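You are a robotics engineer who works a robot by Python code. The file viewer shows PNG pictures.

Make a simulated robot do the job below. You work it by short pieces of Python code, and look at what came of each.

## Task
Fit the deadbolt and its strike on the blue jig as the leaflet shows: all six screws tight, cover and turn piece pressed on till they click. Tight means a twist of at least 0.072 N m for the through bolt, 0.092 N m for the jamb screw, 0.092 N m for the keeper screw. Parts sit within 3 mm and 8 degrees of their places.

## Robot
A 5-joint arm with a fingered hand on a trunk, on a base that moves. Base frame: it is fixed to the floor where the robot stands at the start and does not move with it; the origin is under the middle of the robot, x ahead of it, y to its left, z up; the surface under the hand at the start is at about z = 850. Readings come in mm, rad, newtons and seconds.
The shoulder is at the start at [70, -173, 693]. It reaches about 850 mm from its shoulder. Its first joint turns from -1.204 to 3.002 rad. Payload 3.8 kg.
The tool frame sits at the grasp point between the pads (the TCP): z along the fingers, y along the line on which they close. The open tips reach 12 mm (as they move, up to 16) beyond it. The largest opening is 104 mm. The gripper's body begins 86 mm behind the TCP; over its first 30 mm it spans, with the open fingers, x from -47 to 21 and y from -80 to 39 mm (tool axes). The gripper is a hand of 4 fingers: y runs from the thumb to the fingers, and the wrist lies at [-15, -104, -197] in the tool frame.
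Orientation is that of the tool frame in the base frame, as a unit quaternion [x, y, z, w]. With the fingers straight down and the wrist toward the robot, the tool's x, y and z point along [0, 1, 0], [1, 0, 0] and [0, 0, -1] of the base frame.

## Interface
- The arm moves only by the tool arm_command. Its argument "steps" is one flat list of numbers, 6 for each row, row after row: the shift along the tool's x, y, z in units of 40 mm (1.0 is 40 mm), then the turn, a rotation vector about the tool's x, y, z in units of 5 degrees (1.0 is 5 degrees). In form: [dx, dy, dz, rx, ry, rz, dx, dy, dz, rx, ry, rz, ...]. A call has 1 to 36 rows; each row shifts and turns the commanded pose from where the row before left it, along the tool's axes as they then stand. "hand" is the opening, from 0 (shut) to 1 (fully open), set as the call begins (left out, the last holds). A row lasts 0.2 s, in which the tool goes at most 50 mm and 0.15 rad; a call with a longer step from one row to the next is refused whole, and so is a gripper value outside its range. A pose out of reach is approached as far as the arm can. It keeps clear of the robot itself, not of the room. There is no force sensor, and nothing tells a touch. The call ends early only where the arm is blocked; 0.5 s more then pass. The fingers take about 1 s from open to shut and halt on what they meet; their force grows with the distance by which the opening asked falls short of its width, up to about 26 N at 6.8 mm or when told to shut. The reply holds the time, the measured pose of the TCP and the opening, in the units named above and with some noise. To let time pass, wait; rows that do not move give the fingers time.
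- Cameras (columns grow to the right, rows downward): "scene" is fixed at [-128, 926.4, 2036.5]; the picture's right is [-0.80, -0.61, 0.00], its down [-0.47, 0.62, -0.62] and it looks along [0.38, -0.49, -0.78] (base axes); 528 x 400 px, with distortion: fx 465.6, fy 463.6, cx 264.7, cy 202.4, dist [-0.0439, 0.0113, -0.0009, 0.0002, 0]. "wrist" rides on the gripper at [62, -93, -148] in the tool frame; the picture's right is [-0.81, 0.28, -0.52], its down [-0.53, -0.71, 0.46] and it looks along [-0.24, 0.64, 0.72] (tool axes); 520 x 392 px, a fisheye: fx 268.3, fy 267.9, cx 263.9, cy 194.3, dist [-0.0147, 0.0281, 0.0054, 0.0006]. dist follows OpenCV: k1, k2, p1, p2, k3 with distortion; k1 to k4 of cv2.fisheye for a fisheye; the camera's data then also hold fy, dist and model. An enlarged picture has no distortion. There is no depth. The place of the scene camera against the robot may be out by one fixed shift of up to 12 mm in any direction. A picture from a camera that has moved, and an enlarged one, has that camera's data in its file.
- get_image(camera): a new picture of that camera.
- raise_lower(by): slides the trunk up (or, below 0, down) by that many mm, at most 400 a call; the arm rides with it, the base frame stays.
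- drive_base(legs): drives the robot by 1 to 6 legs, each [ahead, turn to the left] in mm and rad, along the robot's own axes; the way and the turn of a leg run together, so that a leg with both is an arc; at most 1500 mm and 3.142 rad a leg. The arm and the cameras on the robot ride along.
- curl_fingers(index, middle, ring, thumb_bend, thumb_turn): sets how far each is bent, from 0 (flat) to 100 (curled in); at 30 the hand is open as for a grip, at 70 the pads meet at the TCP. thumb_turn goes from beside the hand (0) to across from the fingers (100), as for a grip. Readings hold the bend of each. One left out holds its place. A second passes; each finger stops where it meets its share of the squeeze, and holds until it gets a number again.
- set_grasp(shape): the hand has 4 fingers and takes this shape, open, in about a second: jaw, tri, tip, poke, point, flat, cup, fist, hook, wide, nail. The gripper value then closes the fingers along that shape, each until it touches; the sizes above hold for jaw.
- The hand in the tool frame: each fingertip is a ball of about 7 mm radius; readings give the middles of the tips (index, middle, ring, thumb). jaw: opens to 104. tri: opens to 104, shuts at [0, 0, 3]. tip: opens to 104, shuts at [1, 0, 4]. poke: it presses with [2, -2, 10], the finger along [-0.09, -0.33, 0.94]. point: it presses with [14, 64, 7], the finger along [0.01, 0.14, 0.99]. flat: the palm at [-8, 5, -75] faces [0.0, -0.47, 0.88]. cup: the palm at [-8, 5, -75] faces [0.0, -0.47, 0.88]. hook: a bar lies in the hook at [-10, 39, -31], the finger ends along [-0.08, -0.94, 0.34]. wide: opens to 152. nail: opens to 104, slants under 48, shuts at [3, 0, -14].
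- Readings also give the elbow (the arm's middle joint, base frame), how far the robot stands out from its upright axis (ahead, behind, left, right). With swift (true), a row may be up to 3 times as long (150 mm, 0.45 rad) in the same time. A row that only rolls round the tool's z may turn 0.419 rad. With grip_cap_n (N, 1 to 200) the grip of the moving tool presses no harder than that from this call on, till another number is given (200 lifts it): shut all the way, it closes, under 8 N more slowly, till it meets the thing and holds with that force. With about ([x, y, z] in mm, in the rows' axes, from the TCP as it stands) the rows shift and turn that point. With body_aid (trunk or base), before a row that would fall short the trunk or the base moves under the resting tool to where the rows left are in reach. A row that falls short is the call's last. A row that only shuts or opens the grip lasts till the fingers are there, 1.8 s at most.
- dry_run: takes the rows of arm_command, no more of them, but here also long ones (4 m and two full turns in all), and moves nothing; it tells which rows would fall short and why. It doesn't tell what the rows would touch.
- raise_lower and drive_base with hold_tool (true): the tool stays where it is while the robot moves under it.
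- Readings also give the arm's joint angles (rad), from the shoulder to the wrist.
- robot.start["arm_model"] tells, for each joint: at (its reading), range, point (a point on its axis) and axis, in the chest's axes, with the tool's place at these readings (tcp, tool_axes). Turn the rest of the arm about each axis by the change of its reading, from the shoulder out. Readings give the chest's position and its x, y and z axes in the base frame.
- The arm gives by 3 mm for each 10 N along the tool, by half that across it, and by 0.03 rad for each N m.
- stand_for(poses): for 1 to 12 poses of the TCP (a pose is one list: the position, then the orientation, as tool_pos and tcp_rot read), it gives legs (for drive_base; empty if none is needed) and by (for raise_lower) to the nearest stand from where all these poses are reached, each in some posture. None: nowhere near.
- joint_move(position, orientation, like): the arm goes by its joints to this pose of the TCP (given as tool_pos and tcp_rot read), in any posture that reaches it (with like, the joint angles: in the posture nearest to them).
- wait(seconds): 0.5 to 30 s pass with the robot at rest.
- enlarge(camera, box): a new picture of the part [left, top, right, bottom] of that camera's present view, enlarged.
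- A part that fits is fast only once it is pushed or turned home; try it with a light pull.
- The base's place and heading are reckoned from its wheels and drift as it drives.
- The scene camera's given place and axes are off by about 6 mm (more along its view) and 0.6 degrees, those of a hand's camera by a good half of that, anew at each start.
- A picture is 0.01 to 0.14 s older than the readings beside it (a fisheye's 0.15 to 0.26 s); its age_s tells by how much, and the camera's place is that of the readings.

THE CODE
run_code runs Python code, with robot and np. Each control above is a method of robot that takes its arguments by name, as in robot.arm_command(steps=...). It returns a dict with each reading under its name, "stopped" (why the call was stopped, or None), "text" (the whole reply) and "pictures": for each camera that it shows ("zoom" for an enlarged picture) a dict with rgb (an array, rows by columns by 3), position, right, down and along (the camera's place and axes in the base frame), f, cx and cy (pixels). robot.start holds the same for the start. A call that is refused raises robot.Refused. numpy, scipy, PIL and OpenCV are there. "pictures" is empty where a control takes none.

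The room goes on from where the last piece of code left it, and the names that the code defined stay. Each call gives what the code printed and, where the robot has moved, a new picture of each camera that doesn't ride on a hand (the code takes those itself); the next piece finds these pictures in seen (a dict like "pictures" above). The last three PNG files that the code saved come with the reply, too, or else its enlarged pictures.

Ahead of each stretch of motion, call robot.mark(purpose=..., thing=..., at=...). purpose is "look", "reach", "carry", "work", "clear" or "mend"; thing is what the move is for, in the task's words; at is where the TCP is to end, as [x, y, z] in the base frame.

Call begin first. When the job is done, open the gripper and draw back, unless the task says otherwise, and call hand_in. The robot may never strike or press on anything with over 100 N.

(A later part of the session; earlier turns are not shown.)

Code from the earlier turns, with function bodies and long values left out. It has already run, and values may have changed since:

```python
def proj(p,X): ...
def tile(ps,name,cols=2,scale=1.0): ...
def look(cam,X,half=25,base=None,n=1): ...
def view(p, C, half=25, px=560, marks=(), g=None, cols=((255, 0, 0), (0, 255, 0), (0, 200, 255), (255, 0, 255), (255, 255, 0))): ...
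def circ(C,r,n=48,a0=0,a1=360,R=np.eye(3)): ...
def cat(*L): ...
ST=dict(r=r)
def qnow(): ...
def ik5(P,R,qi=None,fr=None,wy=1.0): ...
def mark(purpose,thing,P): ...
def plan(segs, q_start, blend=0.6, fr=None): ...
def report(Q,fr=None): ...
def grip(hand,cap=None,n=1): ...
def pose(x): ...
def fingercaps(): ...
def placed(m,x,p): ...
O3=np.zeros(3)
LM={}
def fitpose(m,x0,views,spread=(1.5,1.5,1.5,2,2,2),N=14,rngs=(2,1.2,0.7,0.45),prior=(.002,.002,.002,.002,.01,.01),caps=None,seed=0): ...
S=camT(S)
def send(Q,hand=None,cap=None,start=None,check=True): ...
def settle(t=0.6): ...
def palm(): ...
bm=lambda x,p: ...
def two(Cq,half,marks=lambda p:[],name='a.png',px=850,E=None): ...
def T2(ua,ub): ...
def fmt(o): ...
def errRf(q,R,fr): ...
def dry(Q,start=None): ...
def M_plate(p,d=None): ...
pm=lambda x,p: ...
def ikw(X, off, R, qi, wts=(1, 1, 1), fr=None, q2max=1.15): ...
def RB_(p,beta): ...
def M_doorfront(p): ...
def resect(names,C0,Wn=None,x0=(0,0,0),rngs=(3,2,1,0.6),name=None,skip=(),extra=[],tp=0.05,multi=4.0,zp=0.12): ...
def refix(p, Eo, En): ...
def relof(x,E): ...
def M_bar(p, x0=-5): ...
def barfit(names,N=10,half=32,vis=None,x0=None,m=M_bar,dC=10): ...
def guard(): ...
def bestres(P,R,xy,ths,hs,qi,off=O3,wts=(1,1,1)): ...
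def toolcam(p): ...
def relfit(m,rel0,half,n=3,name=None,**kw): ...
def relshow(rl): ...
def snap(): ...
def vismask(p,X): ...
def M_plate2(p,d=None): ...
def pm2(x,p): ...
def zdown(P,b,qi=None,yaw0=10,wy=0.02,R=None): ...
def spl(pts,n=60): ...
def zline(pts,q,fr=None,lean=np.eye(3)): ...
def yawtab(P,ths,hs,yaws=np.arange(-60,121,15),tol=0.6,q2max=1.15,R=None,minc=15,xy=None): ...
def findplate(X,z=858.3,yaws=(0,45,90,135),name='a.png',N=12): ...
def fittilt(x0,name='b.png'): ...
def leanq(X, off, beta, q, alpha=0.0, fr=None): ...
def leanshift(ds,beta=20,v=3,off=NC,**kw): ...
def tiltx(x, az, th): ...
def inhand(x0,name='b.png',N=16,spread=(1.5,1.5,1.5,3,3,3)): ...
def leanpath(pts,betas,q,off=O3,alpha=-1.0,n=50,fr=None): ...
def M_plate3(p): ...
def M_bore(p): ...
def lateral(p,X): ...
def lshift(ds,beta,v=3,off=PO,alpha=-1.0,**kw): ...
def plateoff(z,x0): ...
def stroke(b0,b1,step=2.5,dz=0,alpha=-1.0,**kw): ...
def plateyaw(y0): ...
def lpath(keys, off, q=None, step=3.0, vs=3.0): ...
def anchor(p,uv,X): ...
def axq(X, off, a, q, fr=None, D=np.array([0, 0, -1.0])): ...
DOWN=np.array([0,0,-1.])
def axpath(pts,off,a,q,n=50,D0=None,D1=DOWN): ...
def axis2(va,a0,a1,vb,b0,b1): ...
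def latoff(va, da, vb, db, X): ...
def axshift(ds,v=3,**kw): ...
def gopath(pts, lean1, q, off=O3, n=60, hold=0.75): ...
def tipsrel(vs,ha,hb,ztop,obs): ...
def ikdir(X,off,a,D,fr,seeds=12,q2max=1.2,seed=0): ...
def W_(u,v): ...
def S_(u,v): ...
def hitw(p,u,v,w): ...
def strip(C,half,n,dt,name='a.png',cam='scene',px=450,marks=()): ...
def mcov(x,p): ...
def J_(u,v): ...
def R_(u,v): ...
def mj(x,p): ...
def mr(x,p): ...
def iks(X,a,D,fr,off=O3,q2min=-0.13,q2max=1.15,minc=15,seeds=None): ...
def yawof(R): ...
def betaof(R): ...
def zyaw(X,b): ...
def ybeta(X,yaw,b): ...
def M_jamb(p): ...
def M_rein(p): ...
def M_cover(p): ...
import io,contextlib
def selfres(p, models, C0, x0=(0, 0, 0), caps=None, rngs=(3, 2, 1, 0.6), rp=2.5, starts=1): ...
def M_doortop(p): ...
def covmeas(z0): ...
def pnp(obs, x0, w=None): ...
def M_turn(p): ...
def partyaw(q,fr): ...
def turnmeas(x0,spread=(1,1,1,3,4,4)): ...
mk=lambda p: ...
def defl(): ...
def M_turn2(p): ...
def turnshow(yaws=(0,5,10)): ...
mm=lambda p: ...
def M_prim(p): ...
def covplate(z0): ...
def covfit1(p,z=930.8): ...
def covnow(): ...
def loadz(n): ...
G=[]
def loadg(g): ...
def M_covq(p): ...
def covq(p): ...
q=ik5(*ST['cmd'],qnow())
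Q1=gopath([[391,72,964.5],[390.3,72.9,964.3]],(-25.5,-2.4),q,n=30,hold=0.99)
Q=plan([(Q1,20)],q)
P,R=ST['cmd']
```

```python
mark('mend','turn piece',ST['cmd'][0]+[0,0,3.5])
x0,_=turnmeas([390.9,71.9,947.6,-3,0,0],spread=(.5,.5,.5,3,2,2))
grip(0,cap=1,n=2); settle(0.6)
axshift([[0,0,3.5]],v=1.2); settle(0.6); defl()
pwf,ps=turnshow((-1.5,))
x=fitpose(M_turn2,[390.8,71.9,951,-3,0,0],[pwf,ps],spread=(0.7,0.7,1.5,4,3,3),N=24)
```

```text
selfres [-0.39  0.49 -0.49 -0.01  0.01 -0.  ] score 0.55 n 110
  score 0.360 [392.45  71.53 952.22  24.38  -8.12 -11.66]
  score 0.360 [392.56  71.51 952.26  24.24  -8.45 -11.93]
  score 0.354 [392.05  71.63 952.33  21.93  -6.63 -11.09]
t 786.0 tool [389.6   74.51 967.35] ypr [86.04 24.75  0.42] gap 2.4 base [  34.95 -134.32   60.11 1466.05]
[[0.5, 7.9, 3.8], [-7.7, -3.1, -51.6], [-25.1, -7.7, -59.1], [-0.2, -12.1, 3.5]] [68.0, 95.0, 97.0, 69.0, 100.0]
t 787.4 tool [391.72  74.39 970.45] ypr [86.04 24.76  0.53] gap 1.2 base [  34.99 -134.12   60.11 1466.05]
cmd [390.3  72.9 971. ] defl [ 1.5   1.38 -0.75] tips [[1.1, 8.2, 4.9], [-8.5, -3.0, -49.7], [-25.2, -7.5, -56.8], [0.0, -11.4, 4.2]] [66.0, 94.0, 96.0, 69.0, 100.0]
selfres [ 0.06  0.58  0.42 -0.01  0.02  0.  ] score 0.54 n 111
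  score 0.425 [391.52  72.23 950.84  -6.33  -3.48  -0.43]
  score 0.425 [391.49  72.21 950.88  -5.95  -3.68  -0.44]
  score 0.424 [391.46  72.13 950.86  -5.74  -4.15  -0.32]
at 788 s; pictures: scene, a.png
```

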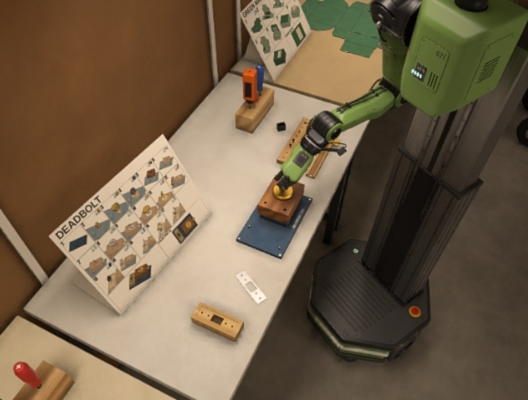

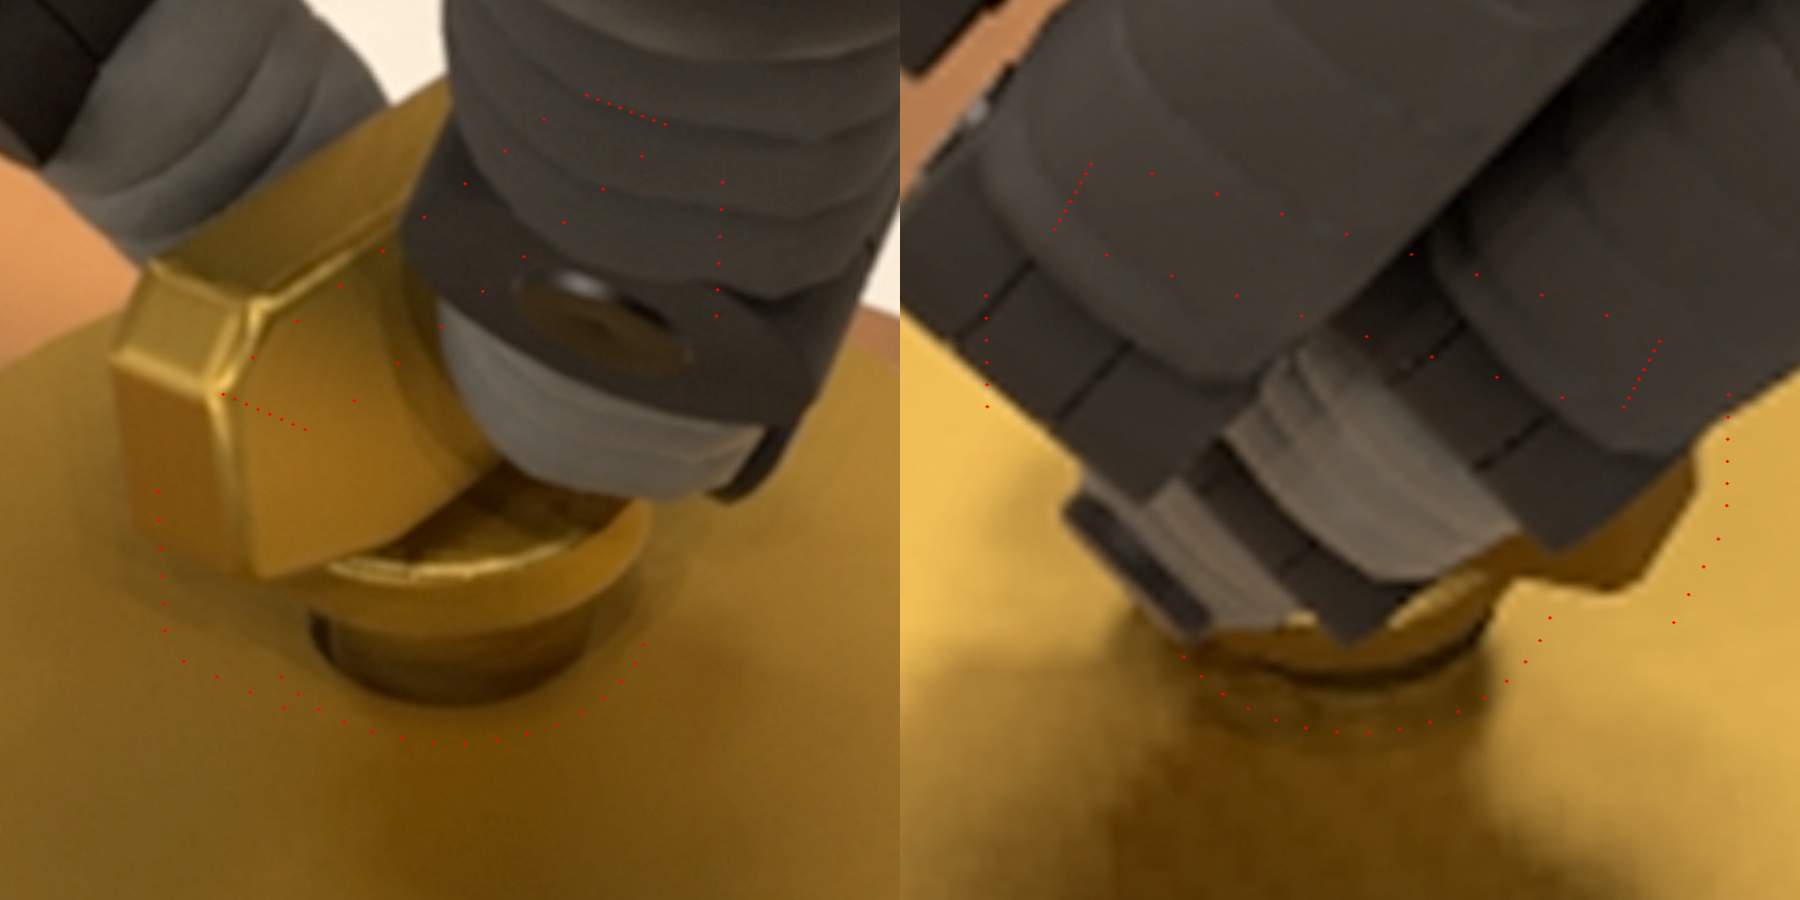

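```python
P,R=ST['cmd']; C,Rp=pose(x); a=R.T@(Rp@DOWN); off=R.T@(C+Rp@[0,0,-7]-P)
dz=R.T@DOWN; b0=np.degrees(np.arcsin(-dz[0])); a0=np.degrees(np.arctan2(dz[1],dz[2])); X=P+R@off
Q=lpath([(None,b0,a0),(X+[-0.5,0,4.0],b0-2.0,a0)],off,vs=1.4,step=1)
send(Q,hand=0,cap=3); settle(0.6); defl()
x,vs2=turnmeas([390.8,71.8,954.8,-3,-3,-2],spread=(1,1,1.5,3,3,3))
vs=two([390.8,71.7,947],11,px=900,name='b.png')
```

```text
yaw -> 87.6
t 789.1 tool [390.11  75.02 974.45] ypr [88.08 26.5   1.53] gap 2.6 base [  34.95 -134.32   60.11 1466.05]
cmd [388.81  72.89 974.94] defl [ 1.32  2.23 -0.59] tips [[1.3, 7.7, 4.2], [-8.6, -2.8, -53.1], [-24.7, -6.1, -61.6], [-0.8, -10.6, 3.0]] [68.0, 97.0, 99.0, 68.0, 100.0]
selfres [-0.22  0.15  0.04  0.    0.01 -0.  ] score 0.57 n 112
  score 0.489 [390.76  72.08 955.69   1.46  -4.34  -2.12]
  score 0.488 [390.82  72.07 955.65   1.31  -4.56  -2.03]
  score 0.486 [390.93  71.86 952.27  -7.52  -2.53   3.87]
at 790 s; pictures: scene, a.png, b.png
```

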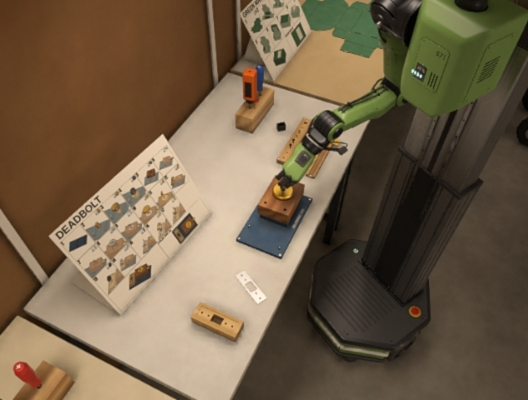

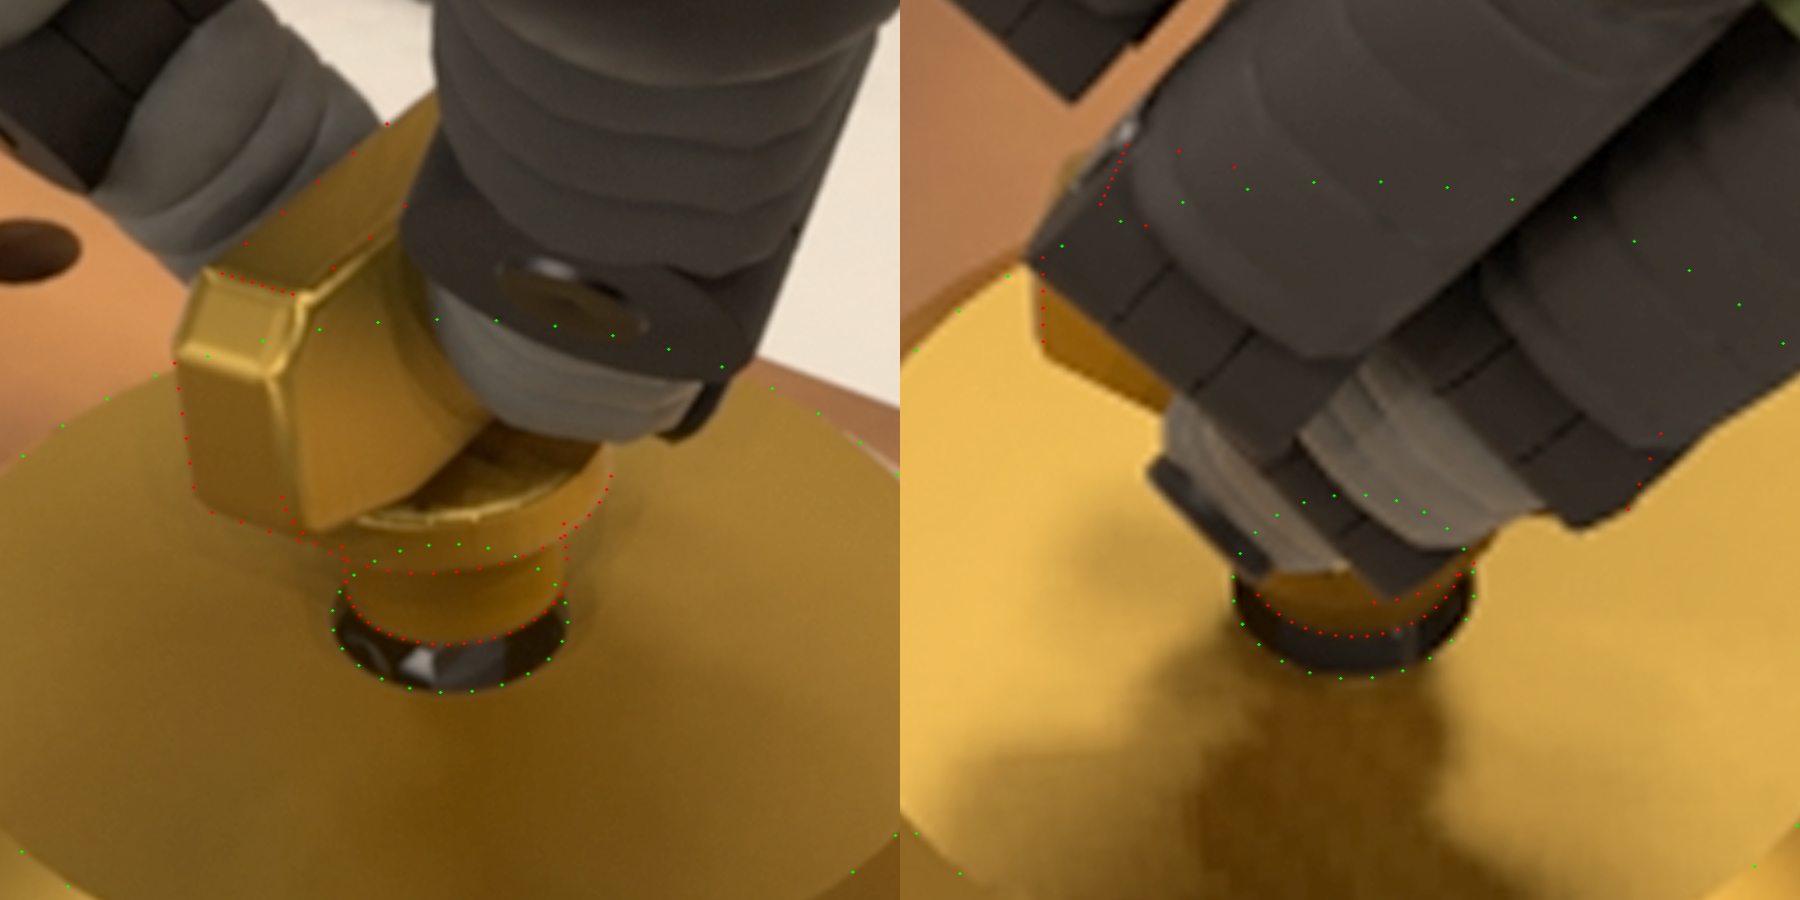

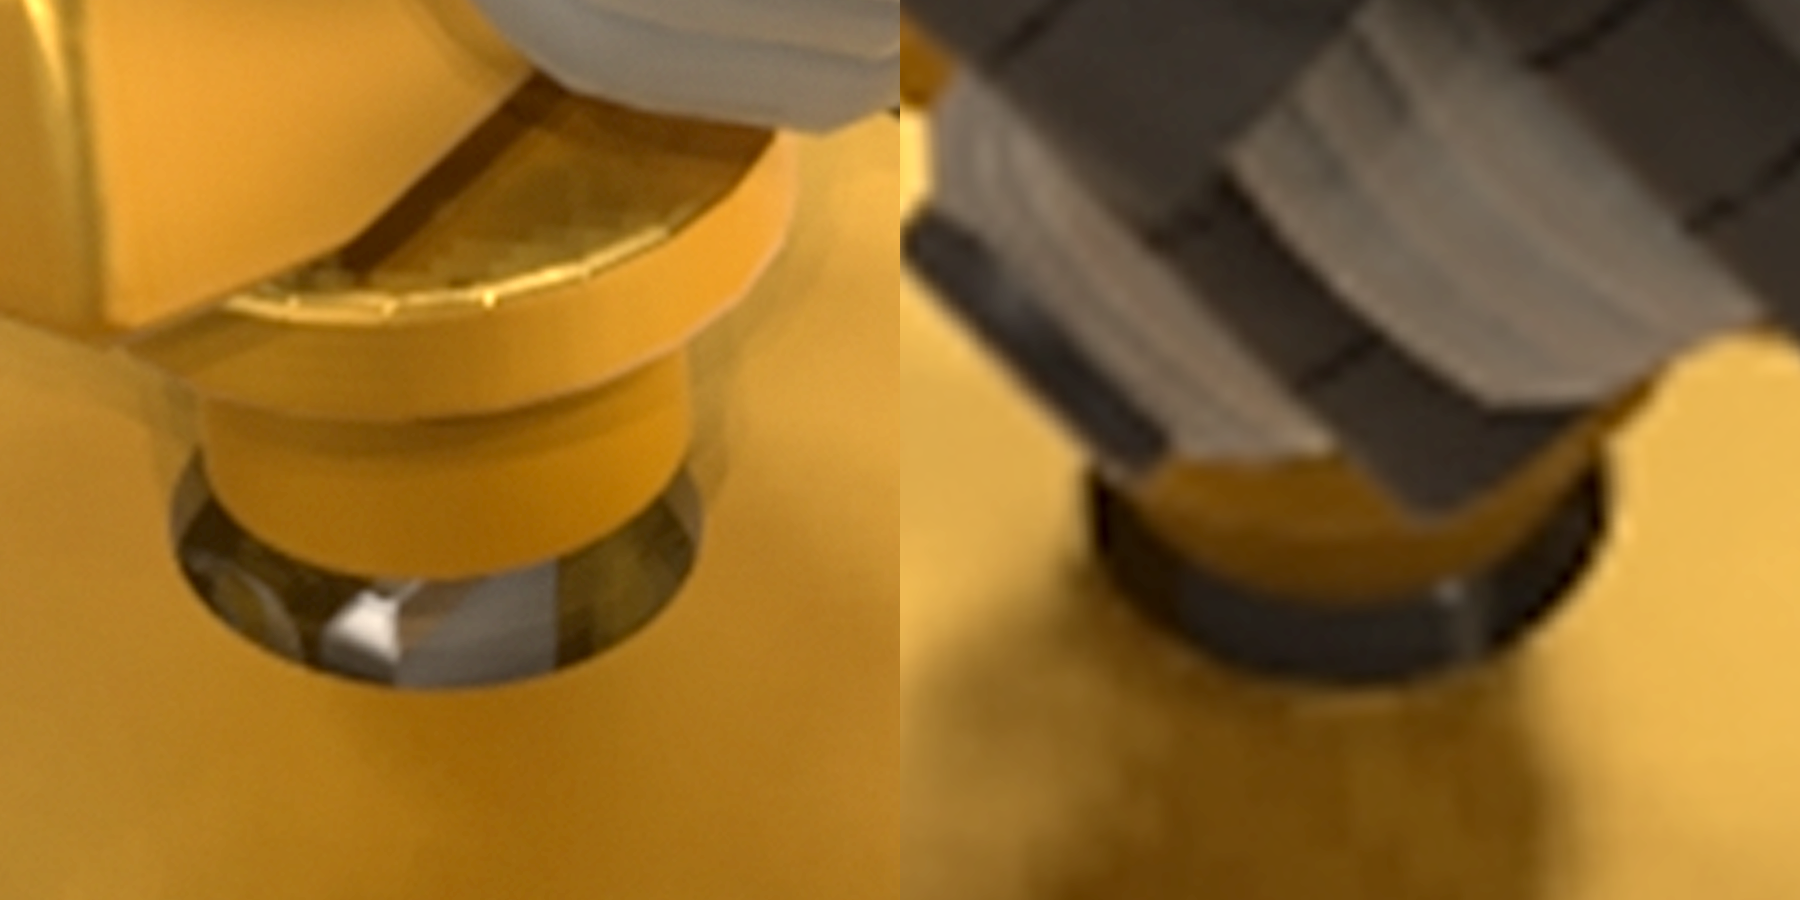

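```python
P,R=ST['cmd']; C,Rp=pose(x); off=R.T@(C+Rp@[0,0,-7]-P); a=R.T@(pose([0,0,0,0,-2.4,-1.0])[1]@DOWN); q=ik5(P,R,qnow())
Q=np.array(axpath([P+R@off+[0,0,-1.9]],off,a,q,n=3)); mark('mend','turn piece',P-[0,0,10]); send(Q); settle(0.7); defl()
vs=two([390.8,71.7,947],11,px=900,name='b.png')
```

```text
t 790.8 tool [389.78  73.35 972.75] ypr [85.59 25.56  2.45] gap 1.1 base [  34.91 -134.01   60.11 1466.05]
cmd [389.28  71.85 973.1 ] defl [ 0.77  1.35 -0.75] tips [[1.3, 7.7, 4.2], [-8.6, -2.8, -53.1], [-24.7, -6.1, -61.6], [0.3, -11.5, 3.4]] [68.0, 97.0, 99.0, 69.0, 100.0]
at 791 s; pictures: scene, b.png
```

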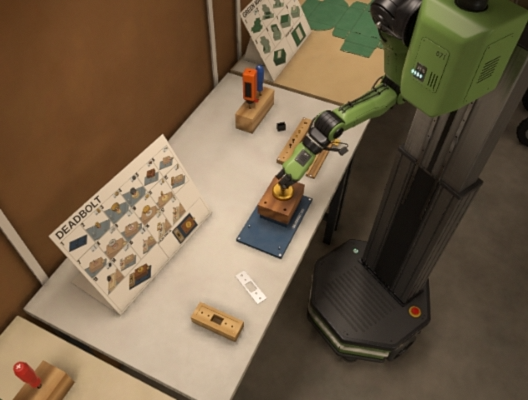

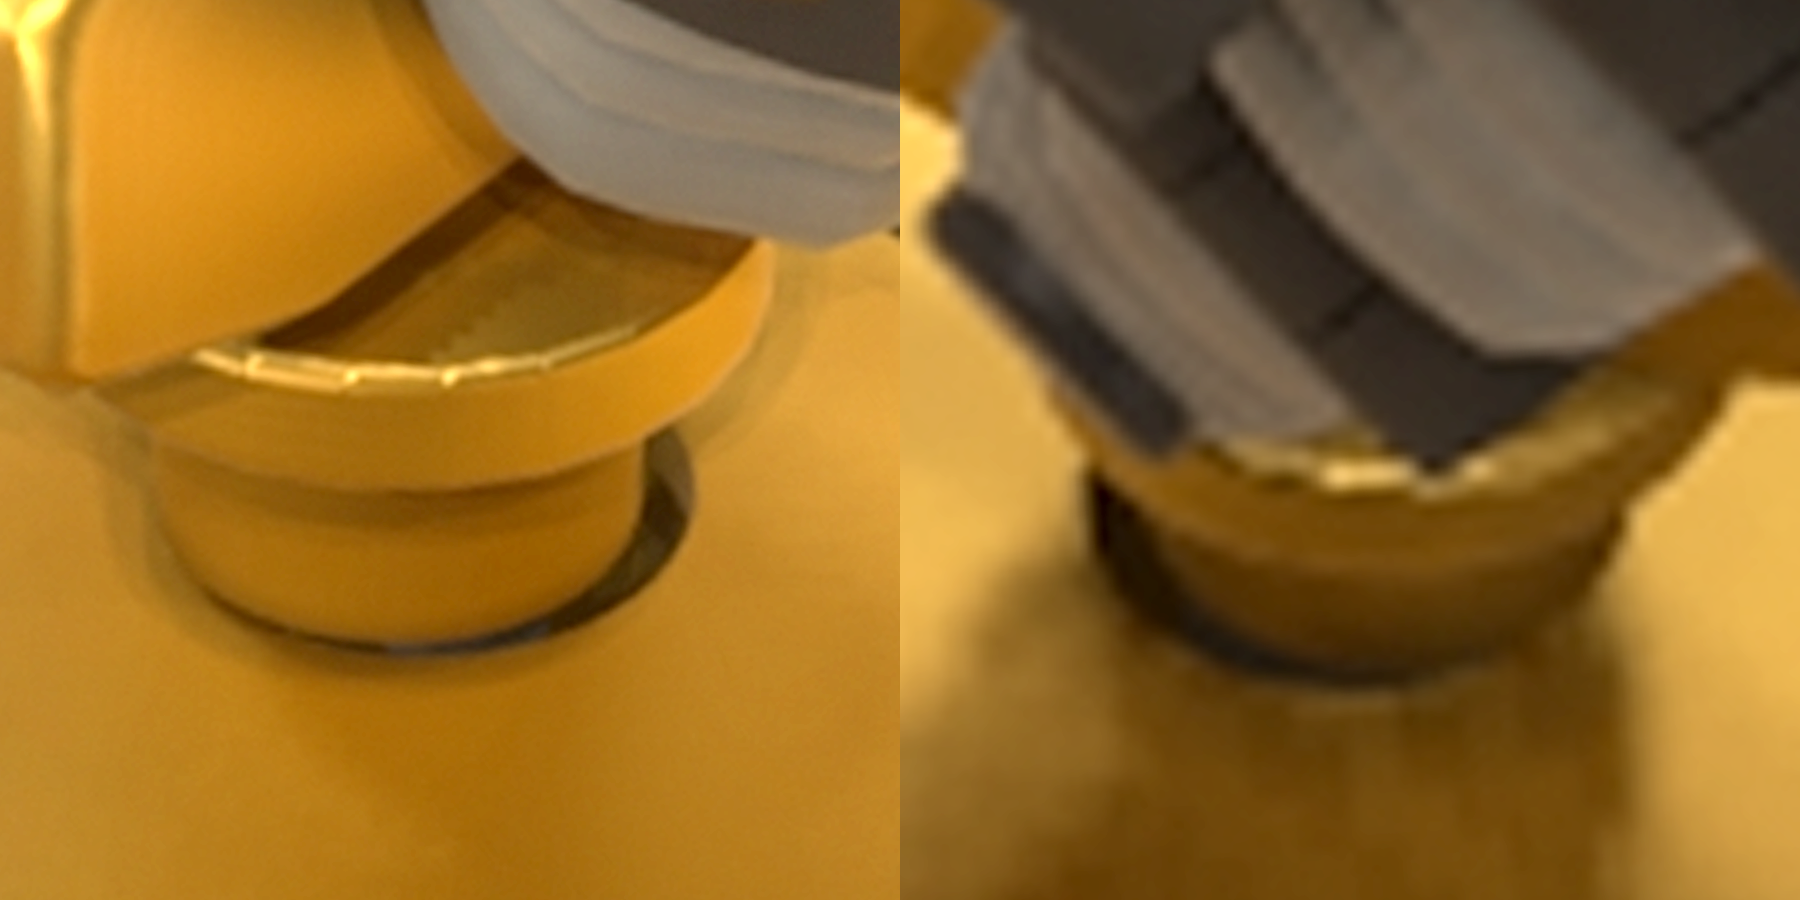

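```python
d=latoff(vs[0],-28,vs[1],39,np.array([390.8,71.7,947])); print(d)
axshift([[-d[0],-d[1],0]],v=0.6); settle(0.7); defl()
vs=two([390.8,71.7,947],11,px=900,name='b.png')
```

```text
[-1.061  0.105]
t 792.0 tool [390.19  73.37 973.35] ypr [85.59 25.66  2.44] gap 1.4 base [  35.09 -134.14   60.11 1466.05]
cmd [390.34  71.74 973.1 ] defl [-0.15  1.63  0.35] tips [[1.3, 7.7, 4.2], [-8.6, -2.8, -53.1], [-24.7, -6.1, -61.6], [0.0, -10.8, 2.6]] [68.0, 97.0, 99.0, 69.0, 100.0]
at 793 s; pictures: scene, b.png
```

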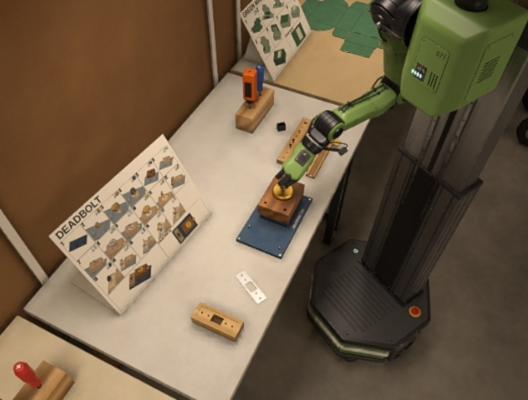

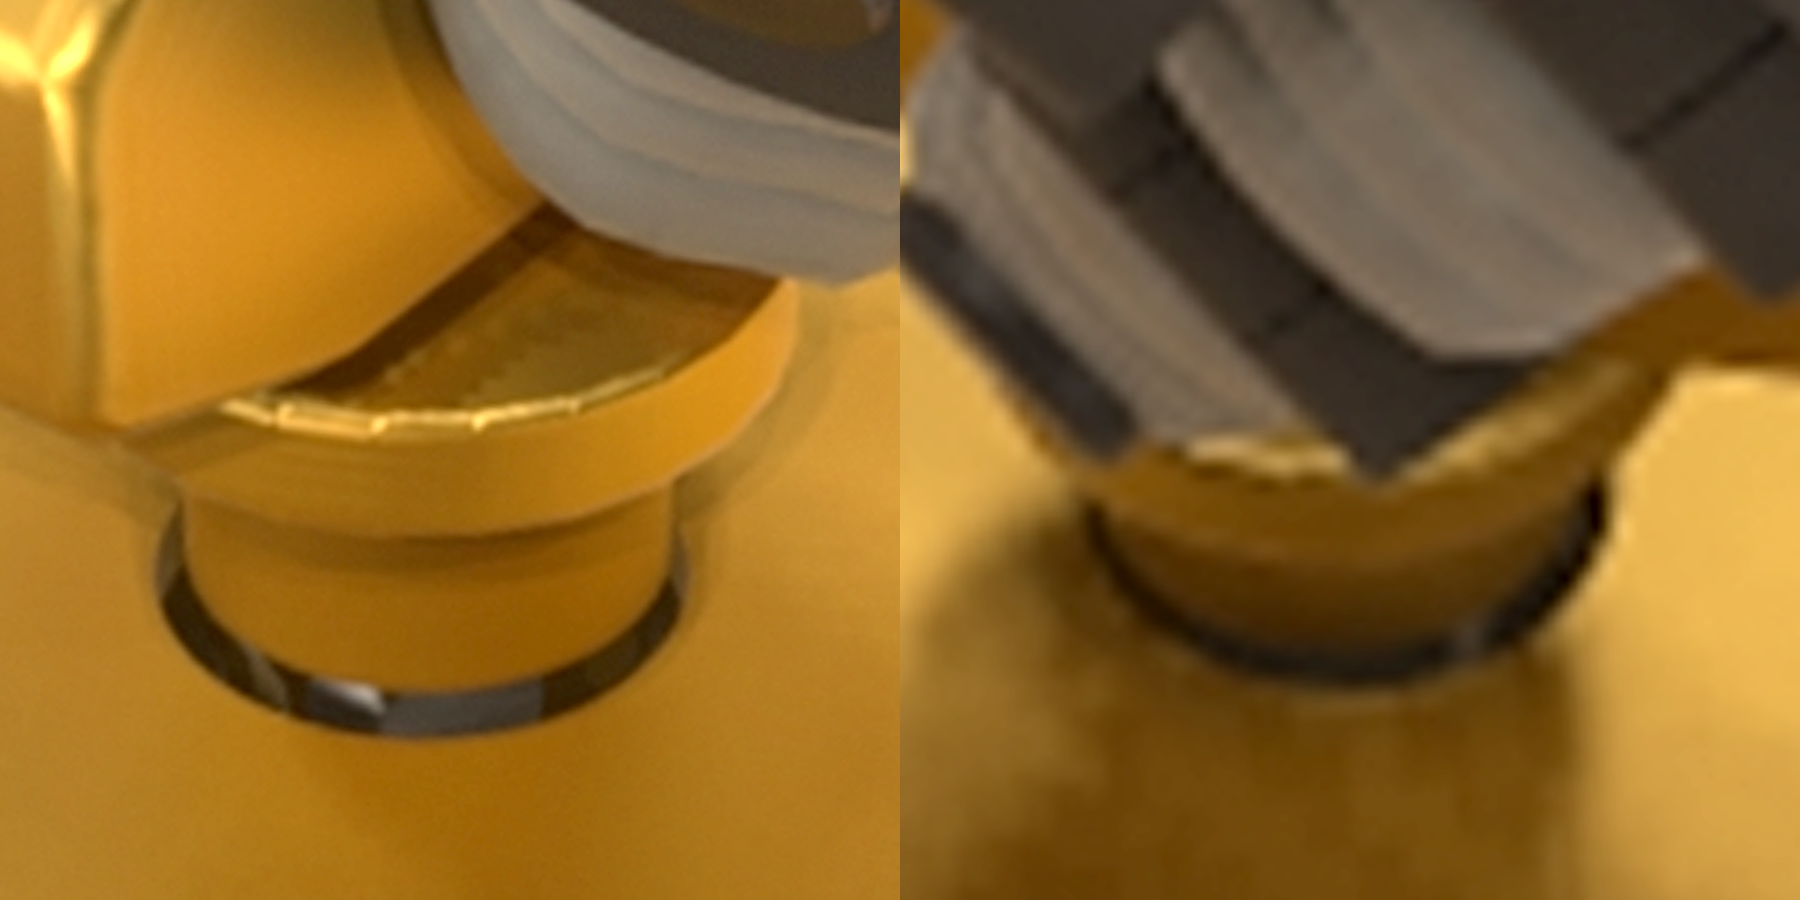

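```python
def snapview():
    pw=look('wrist',np.array([391,72,952.]),48,None,3); ps=look('scene',np.array([391,72,955.]),40,S,6)
    cc=[(np.array([375,72,960.]),np.array([407,72,960.]),12)]
    with contextlib.redirect_stdout(io.StringIO()):
        pwf,E2=selfres(pw,[LM['cov2']['m']],[391,72,945],(0,0,0),caps=fingercaps()+palm()[:1]+cc,starts=6)
    m=lambda p:[placed(M_turn2,[390.85,71.8,945.8,-1.5,0,0],p)[0]]
    return [view(p,[391,72,955],20,620,marks=m(p)) for p in (pwf,ps)],pwf,ps
ims=[]
for dz_ in (-6.0,-1.5,-1.5):
    axshift([[0,0,dz_]],v=1.5); settle(0.6); defl(); v_,pwf,ps=snapview(); ims.append(v_)
tile([i[0] for i in ims]+[i[1] for i in ims],'a.png',3)
```

```text
t 793.7 tool [391.39  71.2  965.95] ypr [85.59 25.66  2.44] gap 1.9 base [  34.87 -134.2    60.11 1466.05]
cmd [390.34  71.74 967.1 ] defl [ 1.07 -0.45 -1.05] tips [[1.3, 7.7, 4.2], [-8.6, -2.8, -53.1], [-24.7, -6.1, -61.6], [0.0, -10.8, 2.6]] [68.0, 97.0, 99.0, 69.0, 100.0]
t 794.7 tool [390.25  72.65 965.15] ypr [85.59 25.66  2.44] gap 1.9 base [  34.87 -134.2    60.11 1466.05]
cmd [390.34  71.74 965.6 ] defl [-0.21  0.82 -0.45] tips [[1.3, 7.7, 4.2], [-8.6, -2.8, -53.1], [-24.7, -6.1, -61.6], [0.0, -10.8, 2.6]] [68.0, 97.0, 99.0, 69.0, 100.0]
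t 795.8 tool [391.29  73.77 965.85] ypr [85.59 25.66  2.44] gap 1.8 base [  34.64 -134.36   60.11 1466.05]
cmd [390.34  71.74 964.1 ] defl [-0.95  1.69  0.95] tips [[1.3, 7.7, 4.2], [-8.6, -2.8, -53.1], [-24.7, -6.1, -61.6], [0.0, -10.8, 2.6]] [68.0, 97.0, 99.0, 69.0, 100.0]
at 796 s; pictures: scene, a.png
```

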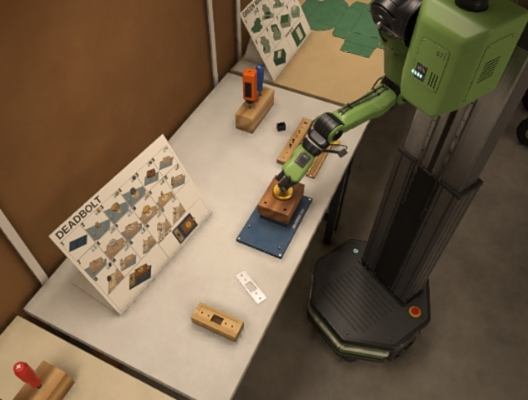

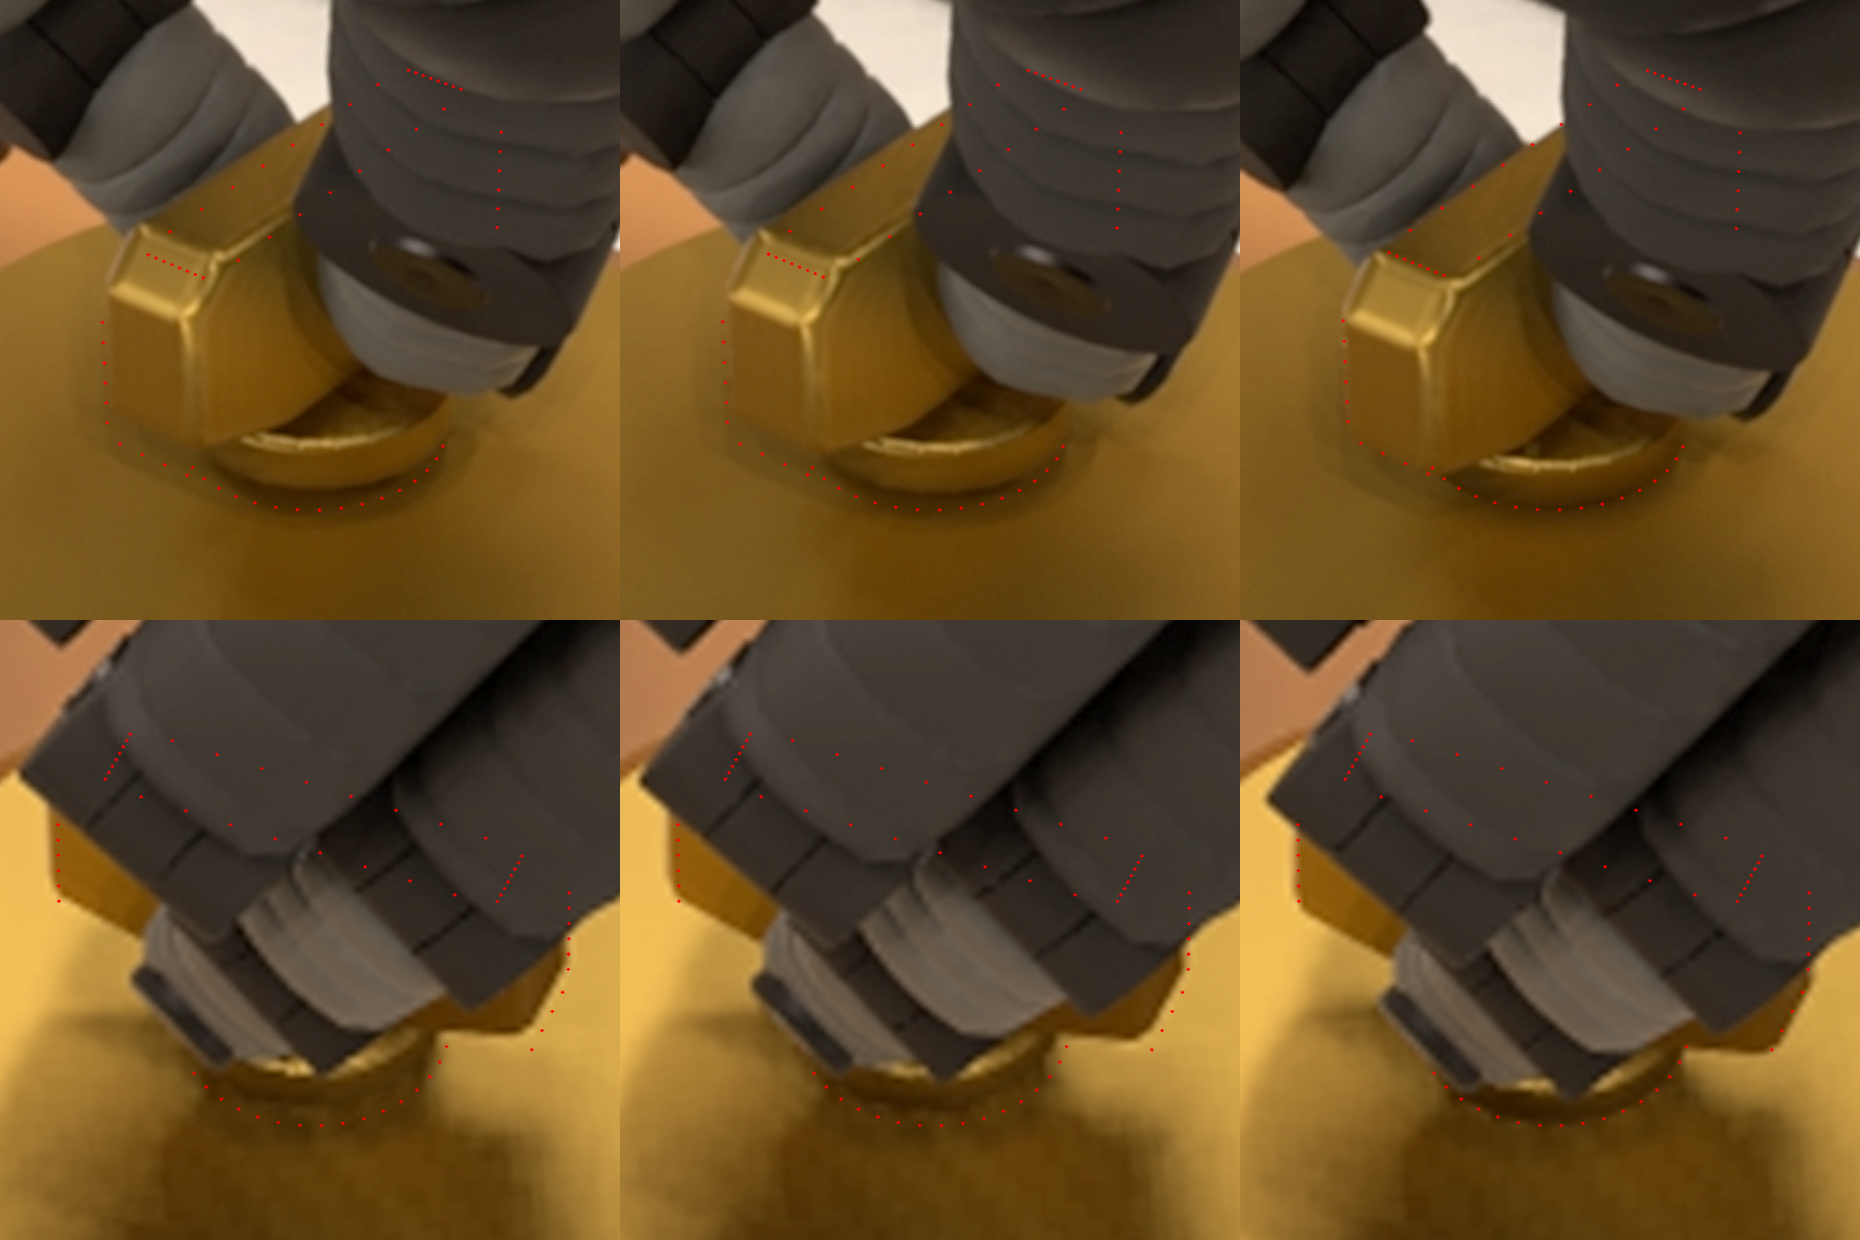

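```python
mark('work','turn piece',ST['cmd'][0]+[0,0,2]); ims=[]
axshift([[0.3,0,-4.5]],v=1.5); settle(0.6); defl(); v_,pwf,ps=snapview(); ims.append(v_)
grip(0,cap=1,n=2)
axshift([[-0.3,0,4.5]],v=1.2); settle(0.6); defl(); v_,pwf,ps=snapview(); ims.append(v_)
axshift([[0,0,3.0]],v=1.0); settle(0.6); defl(); v_,pwf,ps=snapview(); ims.append(v_); covnow()
tile([i[0] for i in ims]+[i[1] for i in ims],'a.png',3)
```

```text
t 797.5 tool [389.47  72.29 962.25] ypr [85.59 25.66  2.44] gap 2.4 base [  34.95 -133.3    60.11 1466.15]
cmd [390.64  71.74 959.6 ] defl [-1.18  0.55  2.55] tips [[1.3, 7.7, 4.2], [-8.6, -2.8, -53.1], [-24.7, -6.1, -61.6], [-1.3, -10.2, 3.7]] [68.0, 97.0, 99.0, 69.0, 100.0]
t 799.0 tool [390.96  72.61 961.45] ypr [85.59 25.66  2.44] gap 2.4 base [  35.09 -133.12   60.11 1466.15]
[[1.3, 7.7, 4.2], [-8.4, -2.9, -50.6], [-24.7, -6.8, -59.4], [0.0, -10.8, 2.6]] [68.0, 95.0, 97.0, 69.0, 100.0]
t 800.0 tool [391.06  73.1  963.85] ypr [85.71 25.56  2.48] gap 3.0 base [  35.87 -133.79   60.11 1465.75]
cmd [390.34  71.74 964.1 ] defl [ 0.83  1.43 -0.05] tips [[1.3, 7.7, 4.2], [-7.5, -2.3, -49.1], [-24.9, -6.4, -57.0], [0.1, -12.9, 2.8]] [67.0, 94.0, 96.0, 68.0, 100.0]
t 801.4 tool [390.59  72.78 966.15] ypr [85.71 25.56  2.48] gap 3.0 base [  35.77 -133.77   60.11 1465.85]
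cmd [390.34  71.74 967.1 ] defl [ 0.36  1.12 -0.75] tips [[1.0, 10.0, 3.6], [-7.5, -2.3, -49.1], [-24.9, -6.4, -57.0], [-0.1, -11.9, 3.3]] [67.0, 94.0, 96.0, 68.0, 100.0]
cover [390.93  71.78]
at 802 s; pictures: scene, a.png
```

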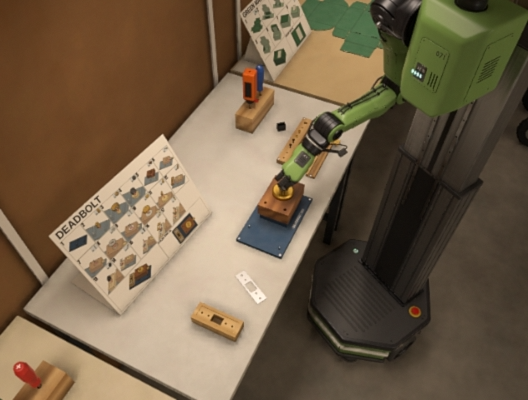

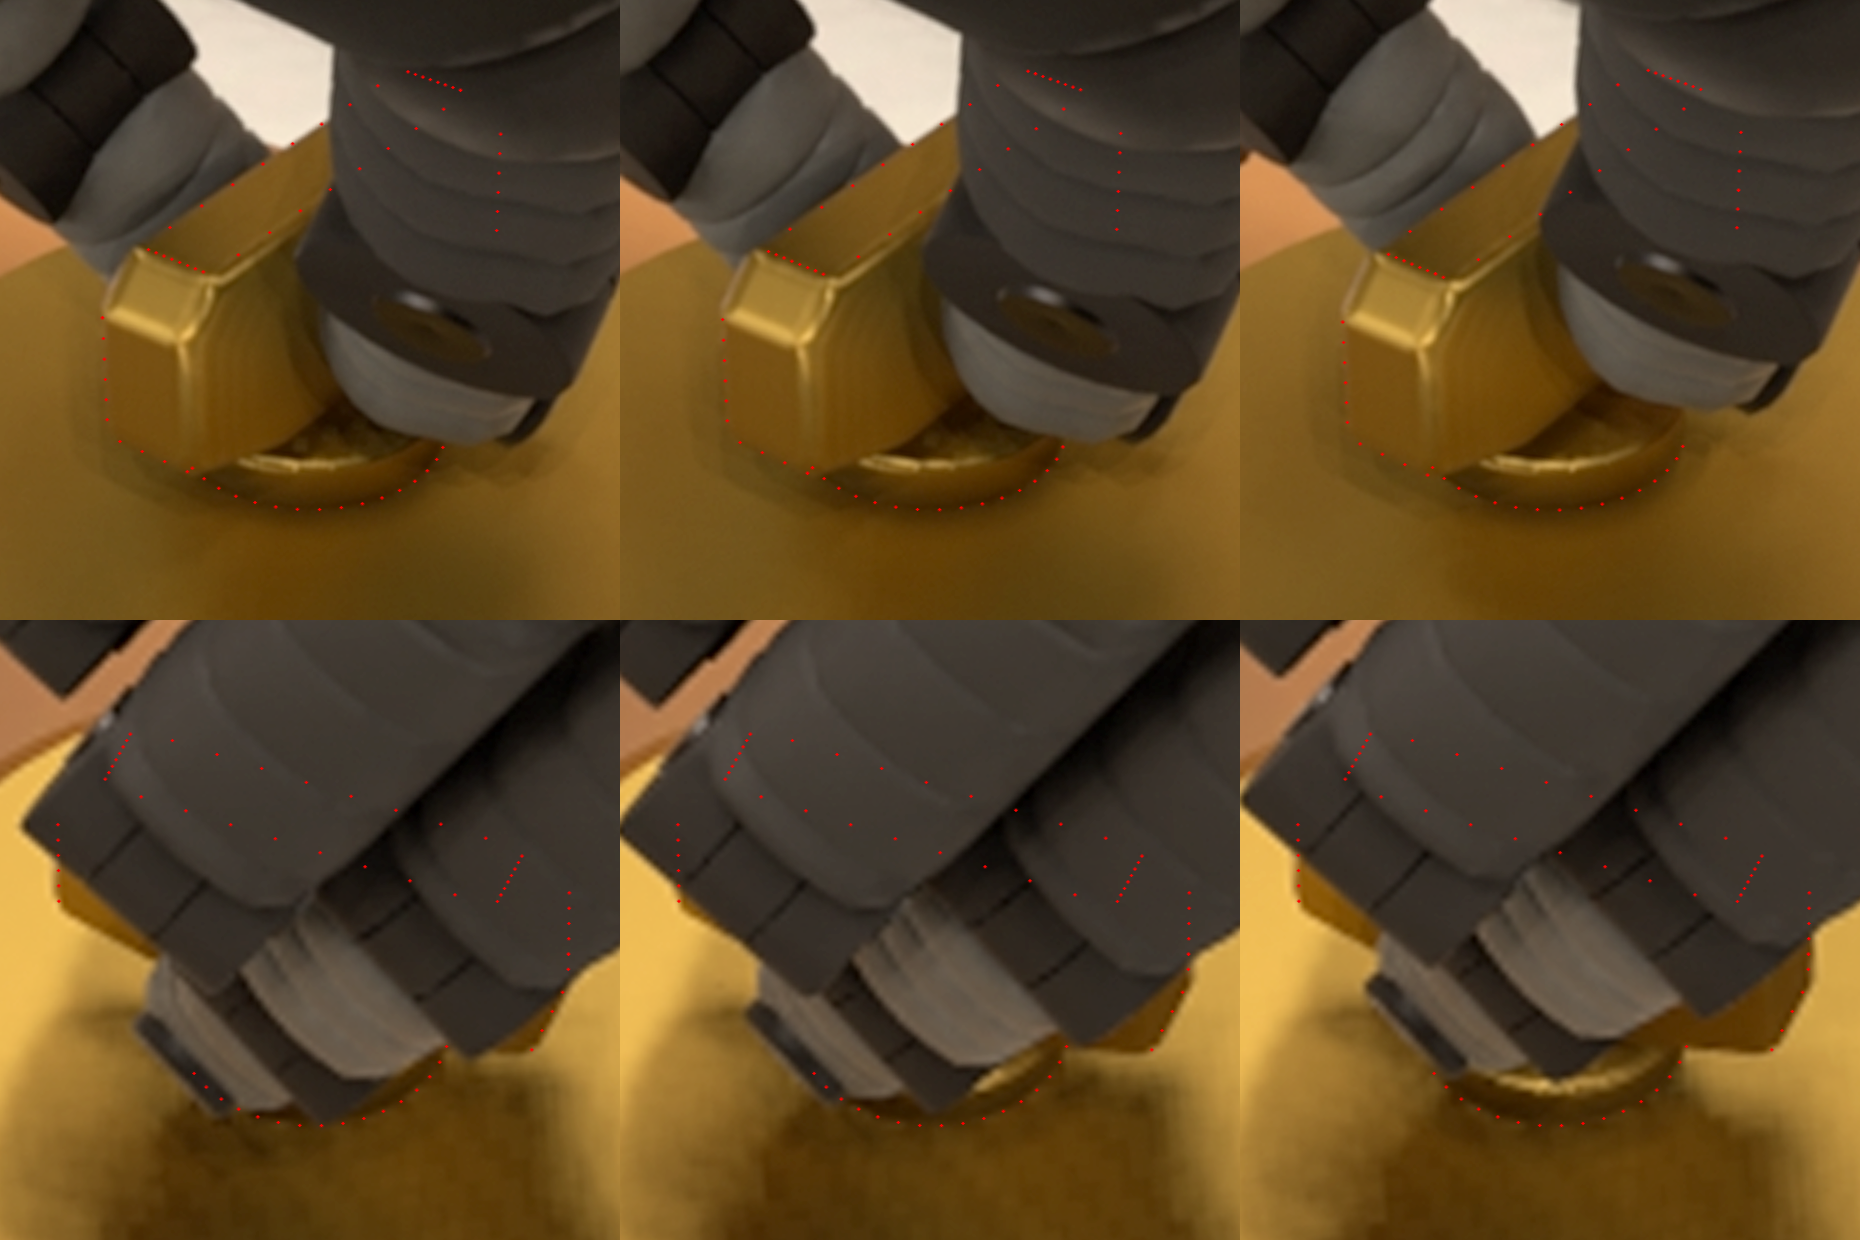

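```python
ims=[]
settle(1.0); defl(); v_,pwf,ps=snapview(); ims.append(v_)
axshift([[0,0,2.8]],v=0.7); settle(0.6); defl(); v_,pwf,ps=snapview(); ims.append(v_); covnow()
tile([i[0] for i in ims]+[i[1] for i in ims],'a.png',2); print(ST['r']['finger_gap'])
vs=two([390.8,71.7,962],14,px=900,name='b.png')
```

```text
cmd [390.34  71.74 967.1 ] defl [ 0.36  1.12 -0.75] tips [[1.0, 10.0, 3.6], [-7.5, -2.3, -49.1], [-24.9, -6.4, -57.0], [-0.1, -11.9, 3.3]] [67.0, 94.0, 96.0, 68.0, 100.0]
t 804.0 tool [388.8   72.02 968.95] ypr [85.71 25.66  2.46] gap 3.3 base [  35.76 -133.87   60.11 1465.85]
cmd [390.34  71.74 969.9 ] defl [-1.54  0.28 -0.85] tips [[0.5, 8.1, 4.3], [-7.5, -2.3, -49.1], [-24.9, -6.4, -57.0], [1.0, -12.0, 2.8]] [67.0, 94.0, 96.0, 68.0, 100.0]
cover [390.94  71.77]
3.3
at 805 s; pictures: scene, a.png, b.png
```

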